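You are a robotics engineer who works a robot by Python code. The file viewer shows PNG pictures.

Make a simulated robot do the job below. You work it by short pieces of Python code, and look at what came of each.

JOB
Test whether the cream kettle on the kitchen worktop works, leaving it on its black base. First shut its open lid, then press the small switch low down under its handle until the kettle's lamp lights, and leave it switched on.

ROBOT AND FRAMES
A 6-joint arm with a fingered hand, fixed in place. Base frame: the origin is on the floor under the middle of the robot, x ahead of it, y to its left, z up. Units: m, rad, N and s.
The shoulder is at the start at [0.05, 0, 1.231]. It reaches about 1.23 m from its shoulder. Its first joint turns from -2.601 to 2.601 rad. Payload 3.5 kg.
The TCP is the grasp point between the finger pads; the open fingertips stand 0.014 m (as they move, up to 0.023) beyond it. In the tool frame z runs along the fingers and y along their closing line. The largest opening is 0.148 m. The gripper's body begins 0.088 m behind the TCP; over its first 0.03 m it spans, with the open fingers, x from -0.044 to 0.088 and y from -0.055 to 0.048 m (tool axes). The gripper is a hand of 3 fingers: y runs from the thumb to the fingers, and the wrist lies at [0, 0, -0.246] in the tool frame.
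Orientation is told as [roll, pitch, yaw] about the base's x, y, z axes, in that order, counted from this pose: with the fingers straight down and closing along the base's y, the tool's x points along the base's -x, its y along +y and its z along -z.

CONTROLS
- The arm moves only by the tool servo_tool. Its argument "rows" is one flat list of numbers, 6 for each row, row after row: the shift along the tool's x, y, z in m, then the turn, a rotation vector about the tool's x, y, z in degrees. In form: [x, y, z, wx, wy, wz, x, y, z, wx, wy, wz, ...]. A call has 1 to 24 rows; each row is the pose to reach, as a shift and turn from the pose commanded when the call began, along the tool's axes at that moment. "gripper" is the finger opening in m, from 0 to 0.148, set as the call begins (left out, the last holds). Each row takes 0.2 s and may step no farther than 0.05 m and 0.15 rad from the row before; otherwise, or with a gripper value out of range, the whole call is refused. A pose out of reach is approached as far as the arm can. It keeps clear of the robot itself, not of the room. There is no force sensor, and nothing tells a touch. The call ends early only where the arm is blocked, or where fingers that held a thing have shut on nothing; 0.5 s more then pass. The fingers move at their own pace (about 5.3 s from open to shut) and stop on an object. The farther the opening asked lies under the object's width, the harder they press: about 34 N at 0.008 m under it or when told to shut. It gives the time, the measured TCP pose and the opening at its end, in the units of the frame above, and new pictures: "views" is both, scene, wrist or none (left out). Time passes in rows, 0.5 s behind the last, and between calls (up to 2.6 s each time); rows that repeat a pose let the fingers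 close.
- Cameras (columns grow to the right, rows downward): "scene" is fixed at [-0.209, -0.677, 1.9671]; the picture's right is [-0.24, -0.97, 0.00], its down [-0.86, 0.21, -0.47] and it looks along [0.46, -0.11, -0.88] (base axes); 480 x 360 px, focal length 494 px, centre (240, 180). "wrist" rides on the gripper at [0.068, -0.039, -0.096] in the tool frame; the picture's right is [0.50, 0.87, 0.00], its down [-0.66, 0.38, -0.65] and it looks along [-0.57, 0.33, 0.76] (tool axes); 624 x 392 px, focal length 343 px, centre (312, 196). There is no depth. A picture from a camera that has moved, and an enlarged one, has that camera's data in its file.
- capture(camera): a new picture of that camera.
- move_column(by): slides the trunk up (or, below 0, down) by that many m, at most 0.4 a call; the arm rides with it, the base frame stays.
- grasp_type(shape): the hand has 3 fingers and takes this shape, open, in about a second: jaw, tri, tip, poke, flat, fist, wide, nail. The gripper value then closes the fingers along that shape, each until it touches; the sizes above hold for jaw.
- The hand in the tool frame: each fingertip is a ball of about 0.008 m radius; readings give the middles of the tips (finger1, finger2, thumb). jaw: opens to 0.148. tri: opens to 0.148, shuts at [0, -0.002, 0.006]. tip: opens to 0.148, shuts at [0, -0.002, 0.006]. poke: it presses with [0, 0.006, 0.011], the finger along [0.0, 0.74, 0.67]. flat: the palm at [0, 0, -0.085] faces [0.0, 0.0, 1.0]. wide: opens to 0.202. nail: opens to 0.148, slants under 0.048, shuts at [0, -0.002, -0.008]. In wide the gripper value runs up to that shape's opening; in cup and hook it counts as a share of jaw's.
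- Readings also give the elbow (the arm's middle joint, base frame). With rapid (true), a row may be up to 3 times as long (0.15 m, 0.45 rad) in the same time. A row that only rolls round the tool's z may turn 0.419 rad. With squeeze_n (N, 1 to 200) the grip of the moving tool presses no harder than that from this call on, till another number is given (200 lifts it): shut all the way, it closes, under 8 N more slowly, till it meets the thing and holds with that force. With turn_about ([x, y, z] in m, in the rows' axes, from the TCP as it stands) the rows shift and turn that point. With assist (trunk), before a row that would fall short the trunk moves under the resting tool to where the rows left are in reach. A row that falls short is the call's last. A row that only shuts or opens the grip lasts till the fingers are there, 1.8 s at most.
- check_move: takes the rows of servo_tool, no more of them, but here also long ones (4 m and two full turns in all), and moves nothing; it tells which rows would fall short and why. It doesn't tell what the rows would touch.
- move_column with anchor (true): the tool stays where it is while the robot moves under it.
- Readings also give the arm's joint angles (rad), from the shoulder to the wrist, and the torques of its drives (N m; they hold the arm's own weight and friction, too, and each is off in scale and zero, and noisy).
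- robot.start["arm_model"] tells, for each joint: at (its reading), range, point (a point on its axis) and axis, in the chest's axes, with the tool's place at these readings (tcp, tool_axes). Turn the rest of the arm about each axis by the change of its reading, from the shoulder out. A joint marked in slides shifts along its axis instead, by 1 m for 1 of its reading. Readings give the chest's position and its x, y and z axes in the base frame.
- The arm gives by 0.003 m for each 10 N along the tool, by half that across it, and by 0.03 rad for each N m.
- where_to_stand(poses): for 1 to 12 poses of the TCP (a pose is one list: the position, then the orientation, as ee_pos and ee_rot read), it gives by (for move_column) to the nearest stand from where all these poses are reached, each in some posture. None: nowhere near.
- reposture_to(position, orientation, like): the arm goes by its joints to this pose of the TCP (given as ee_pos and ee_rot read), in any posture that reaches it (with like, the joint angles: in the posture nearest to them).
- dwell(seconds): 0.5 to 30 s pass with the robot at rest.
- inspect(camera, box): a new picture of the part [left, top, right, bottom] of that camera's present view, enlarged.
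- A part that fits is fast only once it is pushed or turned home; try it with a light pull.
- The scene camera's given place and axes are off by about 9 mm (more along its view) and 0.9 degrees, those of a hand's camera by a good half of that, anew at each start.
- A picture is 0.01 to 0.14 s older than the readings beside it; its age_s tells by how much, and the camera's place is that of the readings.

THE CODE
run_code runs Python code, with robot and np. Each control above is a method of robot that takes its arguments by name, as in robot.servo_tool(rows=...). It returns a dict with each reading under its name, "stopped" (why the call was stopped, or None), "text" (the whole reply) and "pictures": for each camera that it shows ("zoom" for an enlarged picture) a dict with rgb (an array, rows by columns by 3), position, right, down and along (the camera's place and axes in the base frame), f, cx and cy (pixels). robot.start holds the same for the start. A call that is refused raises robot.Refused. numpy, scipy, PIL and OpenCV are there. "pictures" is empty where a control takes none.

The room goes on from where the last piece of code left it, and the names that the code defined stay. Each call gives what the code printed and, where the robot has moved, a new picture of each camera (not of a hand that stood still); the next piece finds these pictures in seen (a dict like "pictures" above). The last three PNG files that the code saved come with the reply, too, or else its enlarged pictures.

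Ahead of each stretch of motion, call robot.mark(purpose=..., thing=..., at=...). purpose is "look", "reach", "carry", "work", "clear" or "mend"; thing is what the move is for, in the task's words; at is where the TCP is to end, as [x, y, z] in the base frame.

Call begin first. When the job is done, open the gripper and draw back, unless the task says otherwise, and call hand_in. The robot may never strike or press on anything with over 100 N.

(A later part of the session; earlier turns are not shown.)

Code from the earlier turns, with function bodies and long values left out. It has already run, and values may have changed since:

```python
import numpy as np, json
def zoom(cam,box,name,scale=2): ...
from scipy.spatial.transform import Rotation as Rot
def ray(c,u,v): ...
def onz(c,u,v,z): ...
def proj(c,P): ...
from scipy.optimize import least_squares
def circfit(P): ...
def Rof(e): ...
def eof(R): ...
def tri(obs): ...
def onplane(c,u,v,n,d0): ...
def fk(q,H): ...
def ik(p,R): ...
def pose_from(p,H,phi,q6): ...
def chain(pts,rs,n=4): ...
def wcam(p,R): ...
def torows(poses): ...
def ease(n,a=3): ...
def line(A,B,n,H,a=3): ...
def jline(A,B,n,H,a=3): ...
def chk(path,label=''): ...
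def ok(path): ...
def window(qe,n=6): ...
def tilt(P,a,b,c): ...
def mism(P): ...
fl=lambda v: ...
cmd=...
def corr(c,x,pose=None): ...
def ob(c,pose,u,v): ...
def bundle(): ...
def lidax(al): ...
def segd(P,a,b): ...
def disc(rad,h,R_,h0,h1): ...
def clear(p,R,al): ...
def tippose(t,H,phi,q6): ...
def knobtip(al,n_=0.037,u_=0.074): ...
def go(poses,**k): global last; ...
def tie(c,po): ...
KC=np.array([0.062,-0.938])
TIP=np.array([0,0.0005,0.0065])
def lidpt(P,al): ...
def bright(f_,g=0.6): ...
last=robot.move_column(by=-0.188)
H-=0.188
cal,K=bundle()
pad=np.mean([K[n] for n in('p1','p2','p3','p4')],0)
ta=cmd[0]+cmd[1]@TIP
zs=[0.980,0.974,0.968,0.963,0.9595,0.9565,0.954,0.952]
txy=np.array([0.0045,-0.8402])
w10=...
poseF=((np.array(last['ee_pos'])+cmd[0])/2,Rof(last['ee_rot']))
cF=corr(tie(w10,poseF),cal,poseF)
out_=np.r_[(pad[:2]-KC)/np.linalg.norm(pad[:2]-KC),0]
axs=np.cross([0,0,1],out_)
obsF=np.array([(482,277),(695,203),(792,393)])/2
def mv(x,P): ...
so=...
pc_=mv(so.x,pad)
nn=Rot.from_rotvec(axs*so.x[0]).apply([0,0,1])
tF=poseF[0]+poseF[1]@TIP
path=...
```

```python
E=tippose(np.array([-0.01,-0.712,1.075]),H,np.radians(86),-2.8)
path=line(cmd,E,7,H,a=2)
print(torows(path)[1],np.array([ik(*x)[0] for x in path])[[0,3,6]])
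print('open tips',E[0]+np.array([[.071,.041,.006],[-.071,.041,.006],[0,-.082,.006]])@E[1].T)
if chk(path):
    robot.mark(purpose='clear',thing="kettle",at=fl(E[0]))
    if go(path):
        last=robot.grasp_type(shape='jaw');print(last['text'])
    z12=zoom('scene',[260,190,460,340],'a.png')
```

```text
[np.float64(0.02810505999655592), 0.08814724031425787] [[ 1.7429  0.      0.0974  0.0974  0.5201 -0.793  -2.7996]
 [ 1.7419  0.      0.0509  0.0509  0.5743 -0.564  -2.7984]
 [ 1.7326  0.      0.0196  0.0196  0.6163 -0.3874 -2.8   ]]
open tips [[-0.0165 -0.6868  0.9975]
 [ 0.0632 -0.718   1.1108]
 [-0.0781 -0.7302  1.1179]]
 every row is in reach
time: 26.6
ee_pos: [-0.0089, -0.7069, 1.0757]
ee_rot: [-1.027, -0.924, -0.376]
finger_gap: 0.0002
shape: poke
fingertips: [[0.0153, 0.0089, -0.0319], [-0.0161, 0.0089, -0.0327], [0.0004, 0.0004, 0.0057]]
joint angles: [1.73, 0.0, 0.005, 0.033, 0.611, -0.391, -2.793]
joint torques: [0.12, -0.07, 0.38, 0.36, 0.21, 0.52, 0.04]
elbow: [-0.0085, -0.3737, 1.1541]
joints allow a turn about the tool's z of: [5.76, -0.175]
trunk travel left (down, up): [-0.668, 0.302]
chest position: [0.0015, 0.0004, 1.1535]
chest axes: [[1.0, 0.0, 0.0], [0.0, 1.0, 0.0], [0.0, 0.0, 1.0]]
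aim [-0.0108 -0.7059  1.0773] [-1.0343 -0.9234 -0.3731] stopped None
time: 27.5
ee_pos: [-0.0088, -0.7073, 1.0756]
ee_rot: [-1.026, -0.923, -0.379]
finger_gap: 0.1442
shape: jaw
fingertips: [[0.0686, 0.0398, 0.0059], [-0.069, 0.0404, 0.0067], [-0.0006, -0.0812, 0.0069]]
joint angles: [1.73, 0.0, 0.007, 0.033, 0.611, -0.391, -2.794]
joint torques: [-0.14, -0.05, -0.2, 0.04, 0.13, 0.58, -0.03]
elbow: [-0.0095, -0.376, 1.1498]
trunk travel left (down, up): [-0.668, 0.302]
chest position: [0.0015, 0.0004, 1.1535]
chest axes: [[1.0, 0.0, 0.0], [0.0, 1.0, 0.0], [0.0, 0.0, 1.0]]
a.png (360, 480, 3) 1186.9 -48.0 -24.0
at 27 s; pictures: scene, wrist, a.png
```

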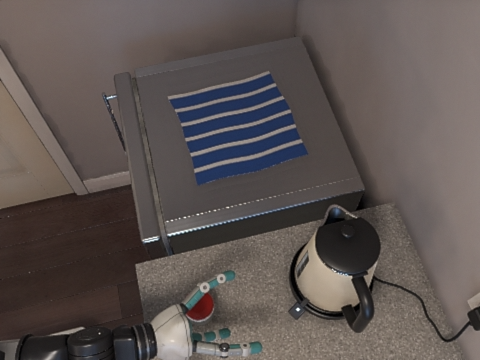

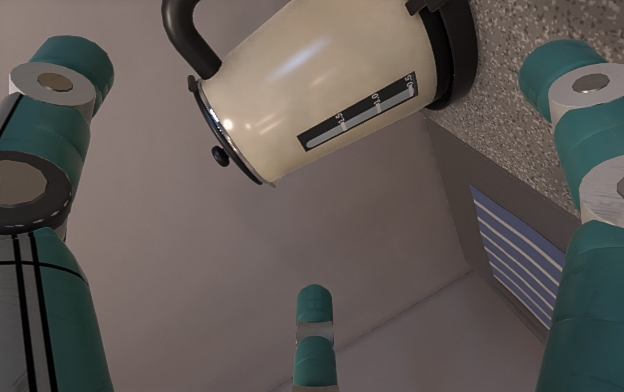

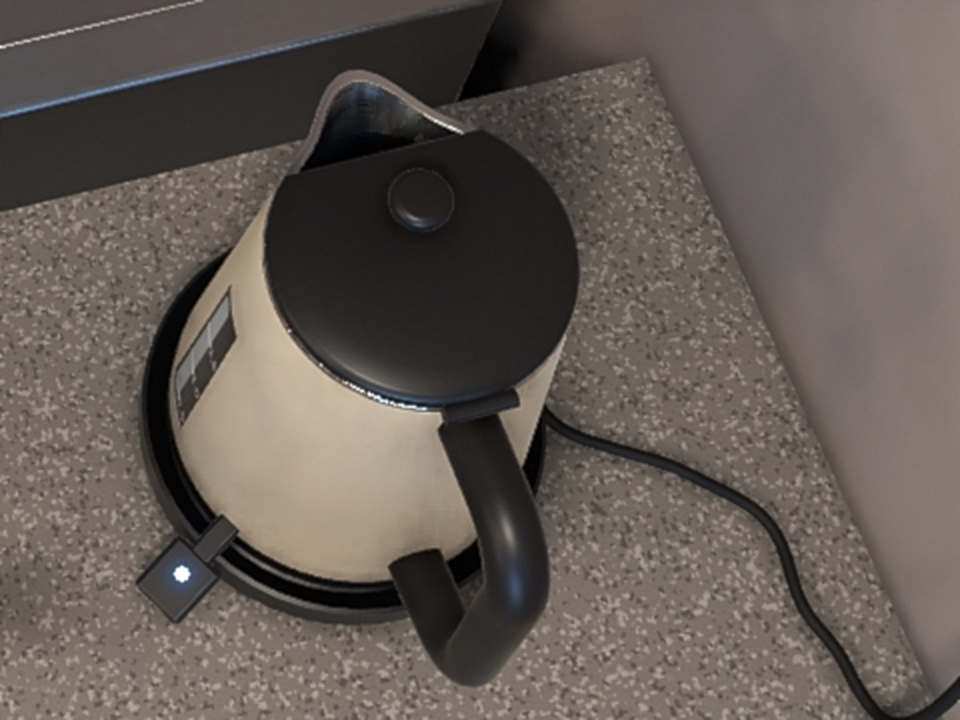

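```python
_=zoom('wrist',[130,65,335,195],'a.png')
_=zoom('scene',[160,190,400,360],'b.png')
```

```text
a.png (392, 624, 3) 1033.0 551.7 395.0
b.png (360, 480, 3) 989.1 160.0 0.0
at 27 s; pictures: a.png, b.png
```

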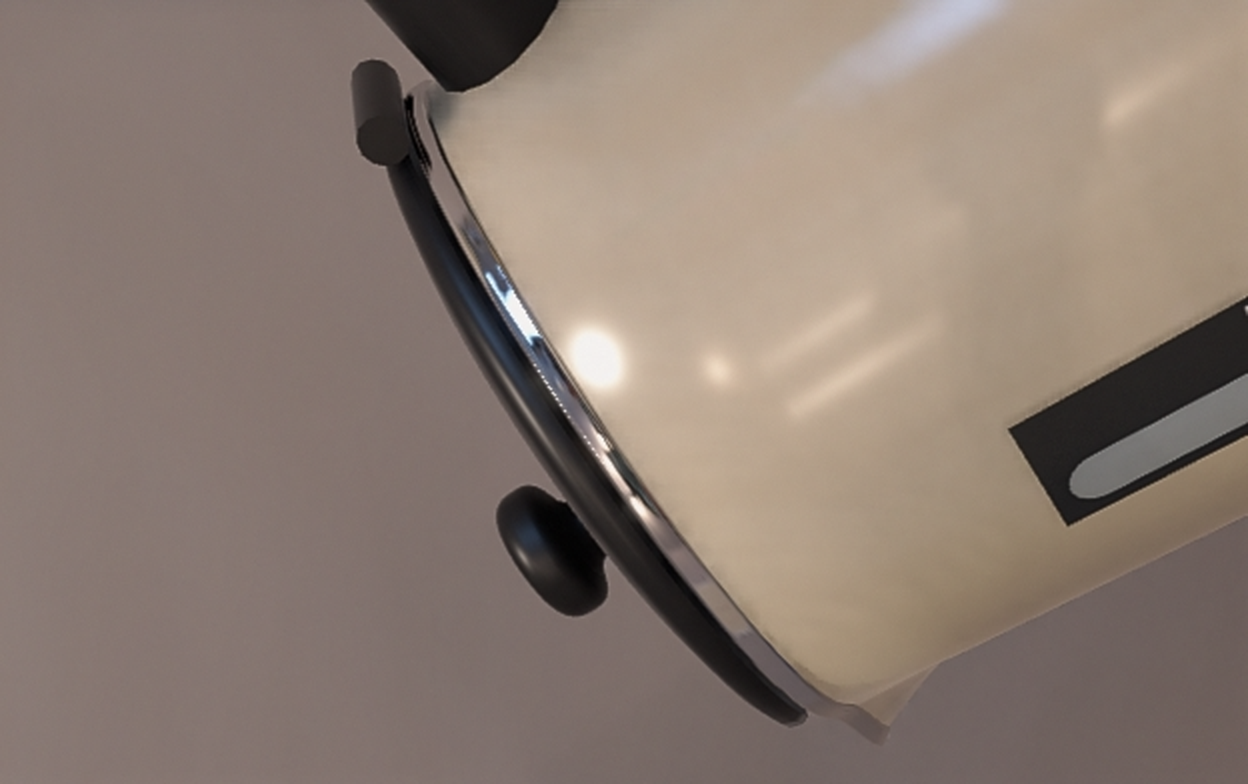

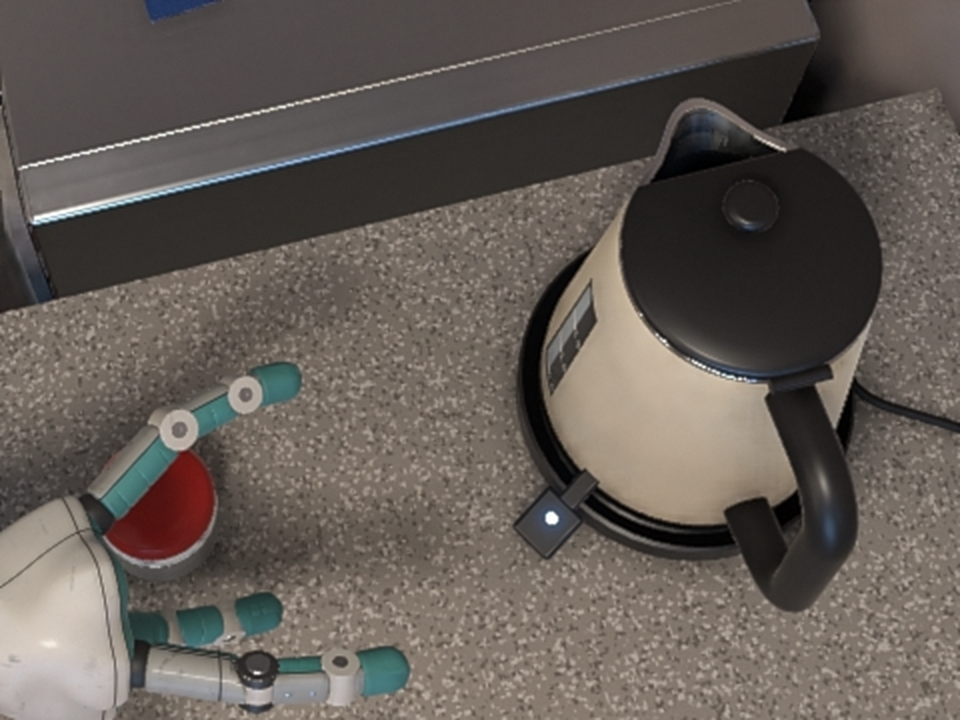

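Request:
hand_in()

```text
Handed in.
```

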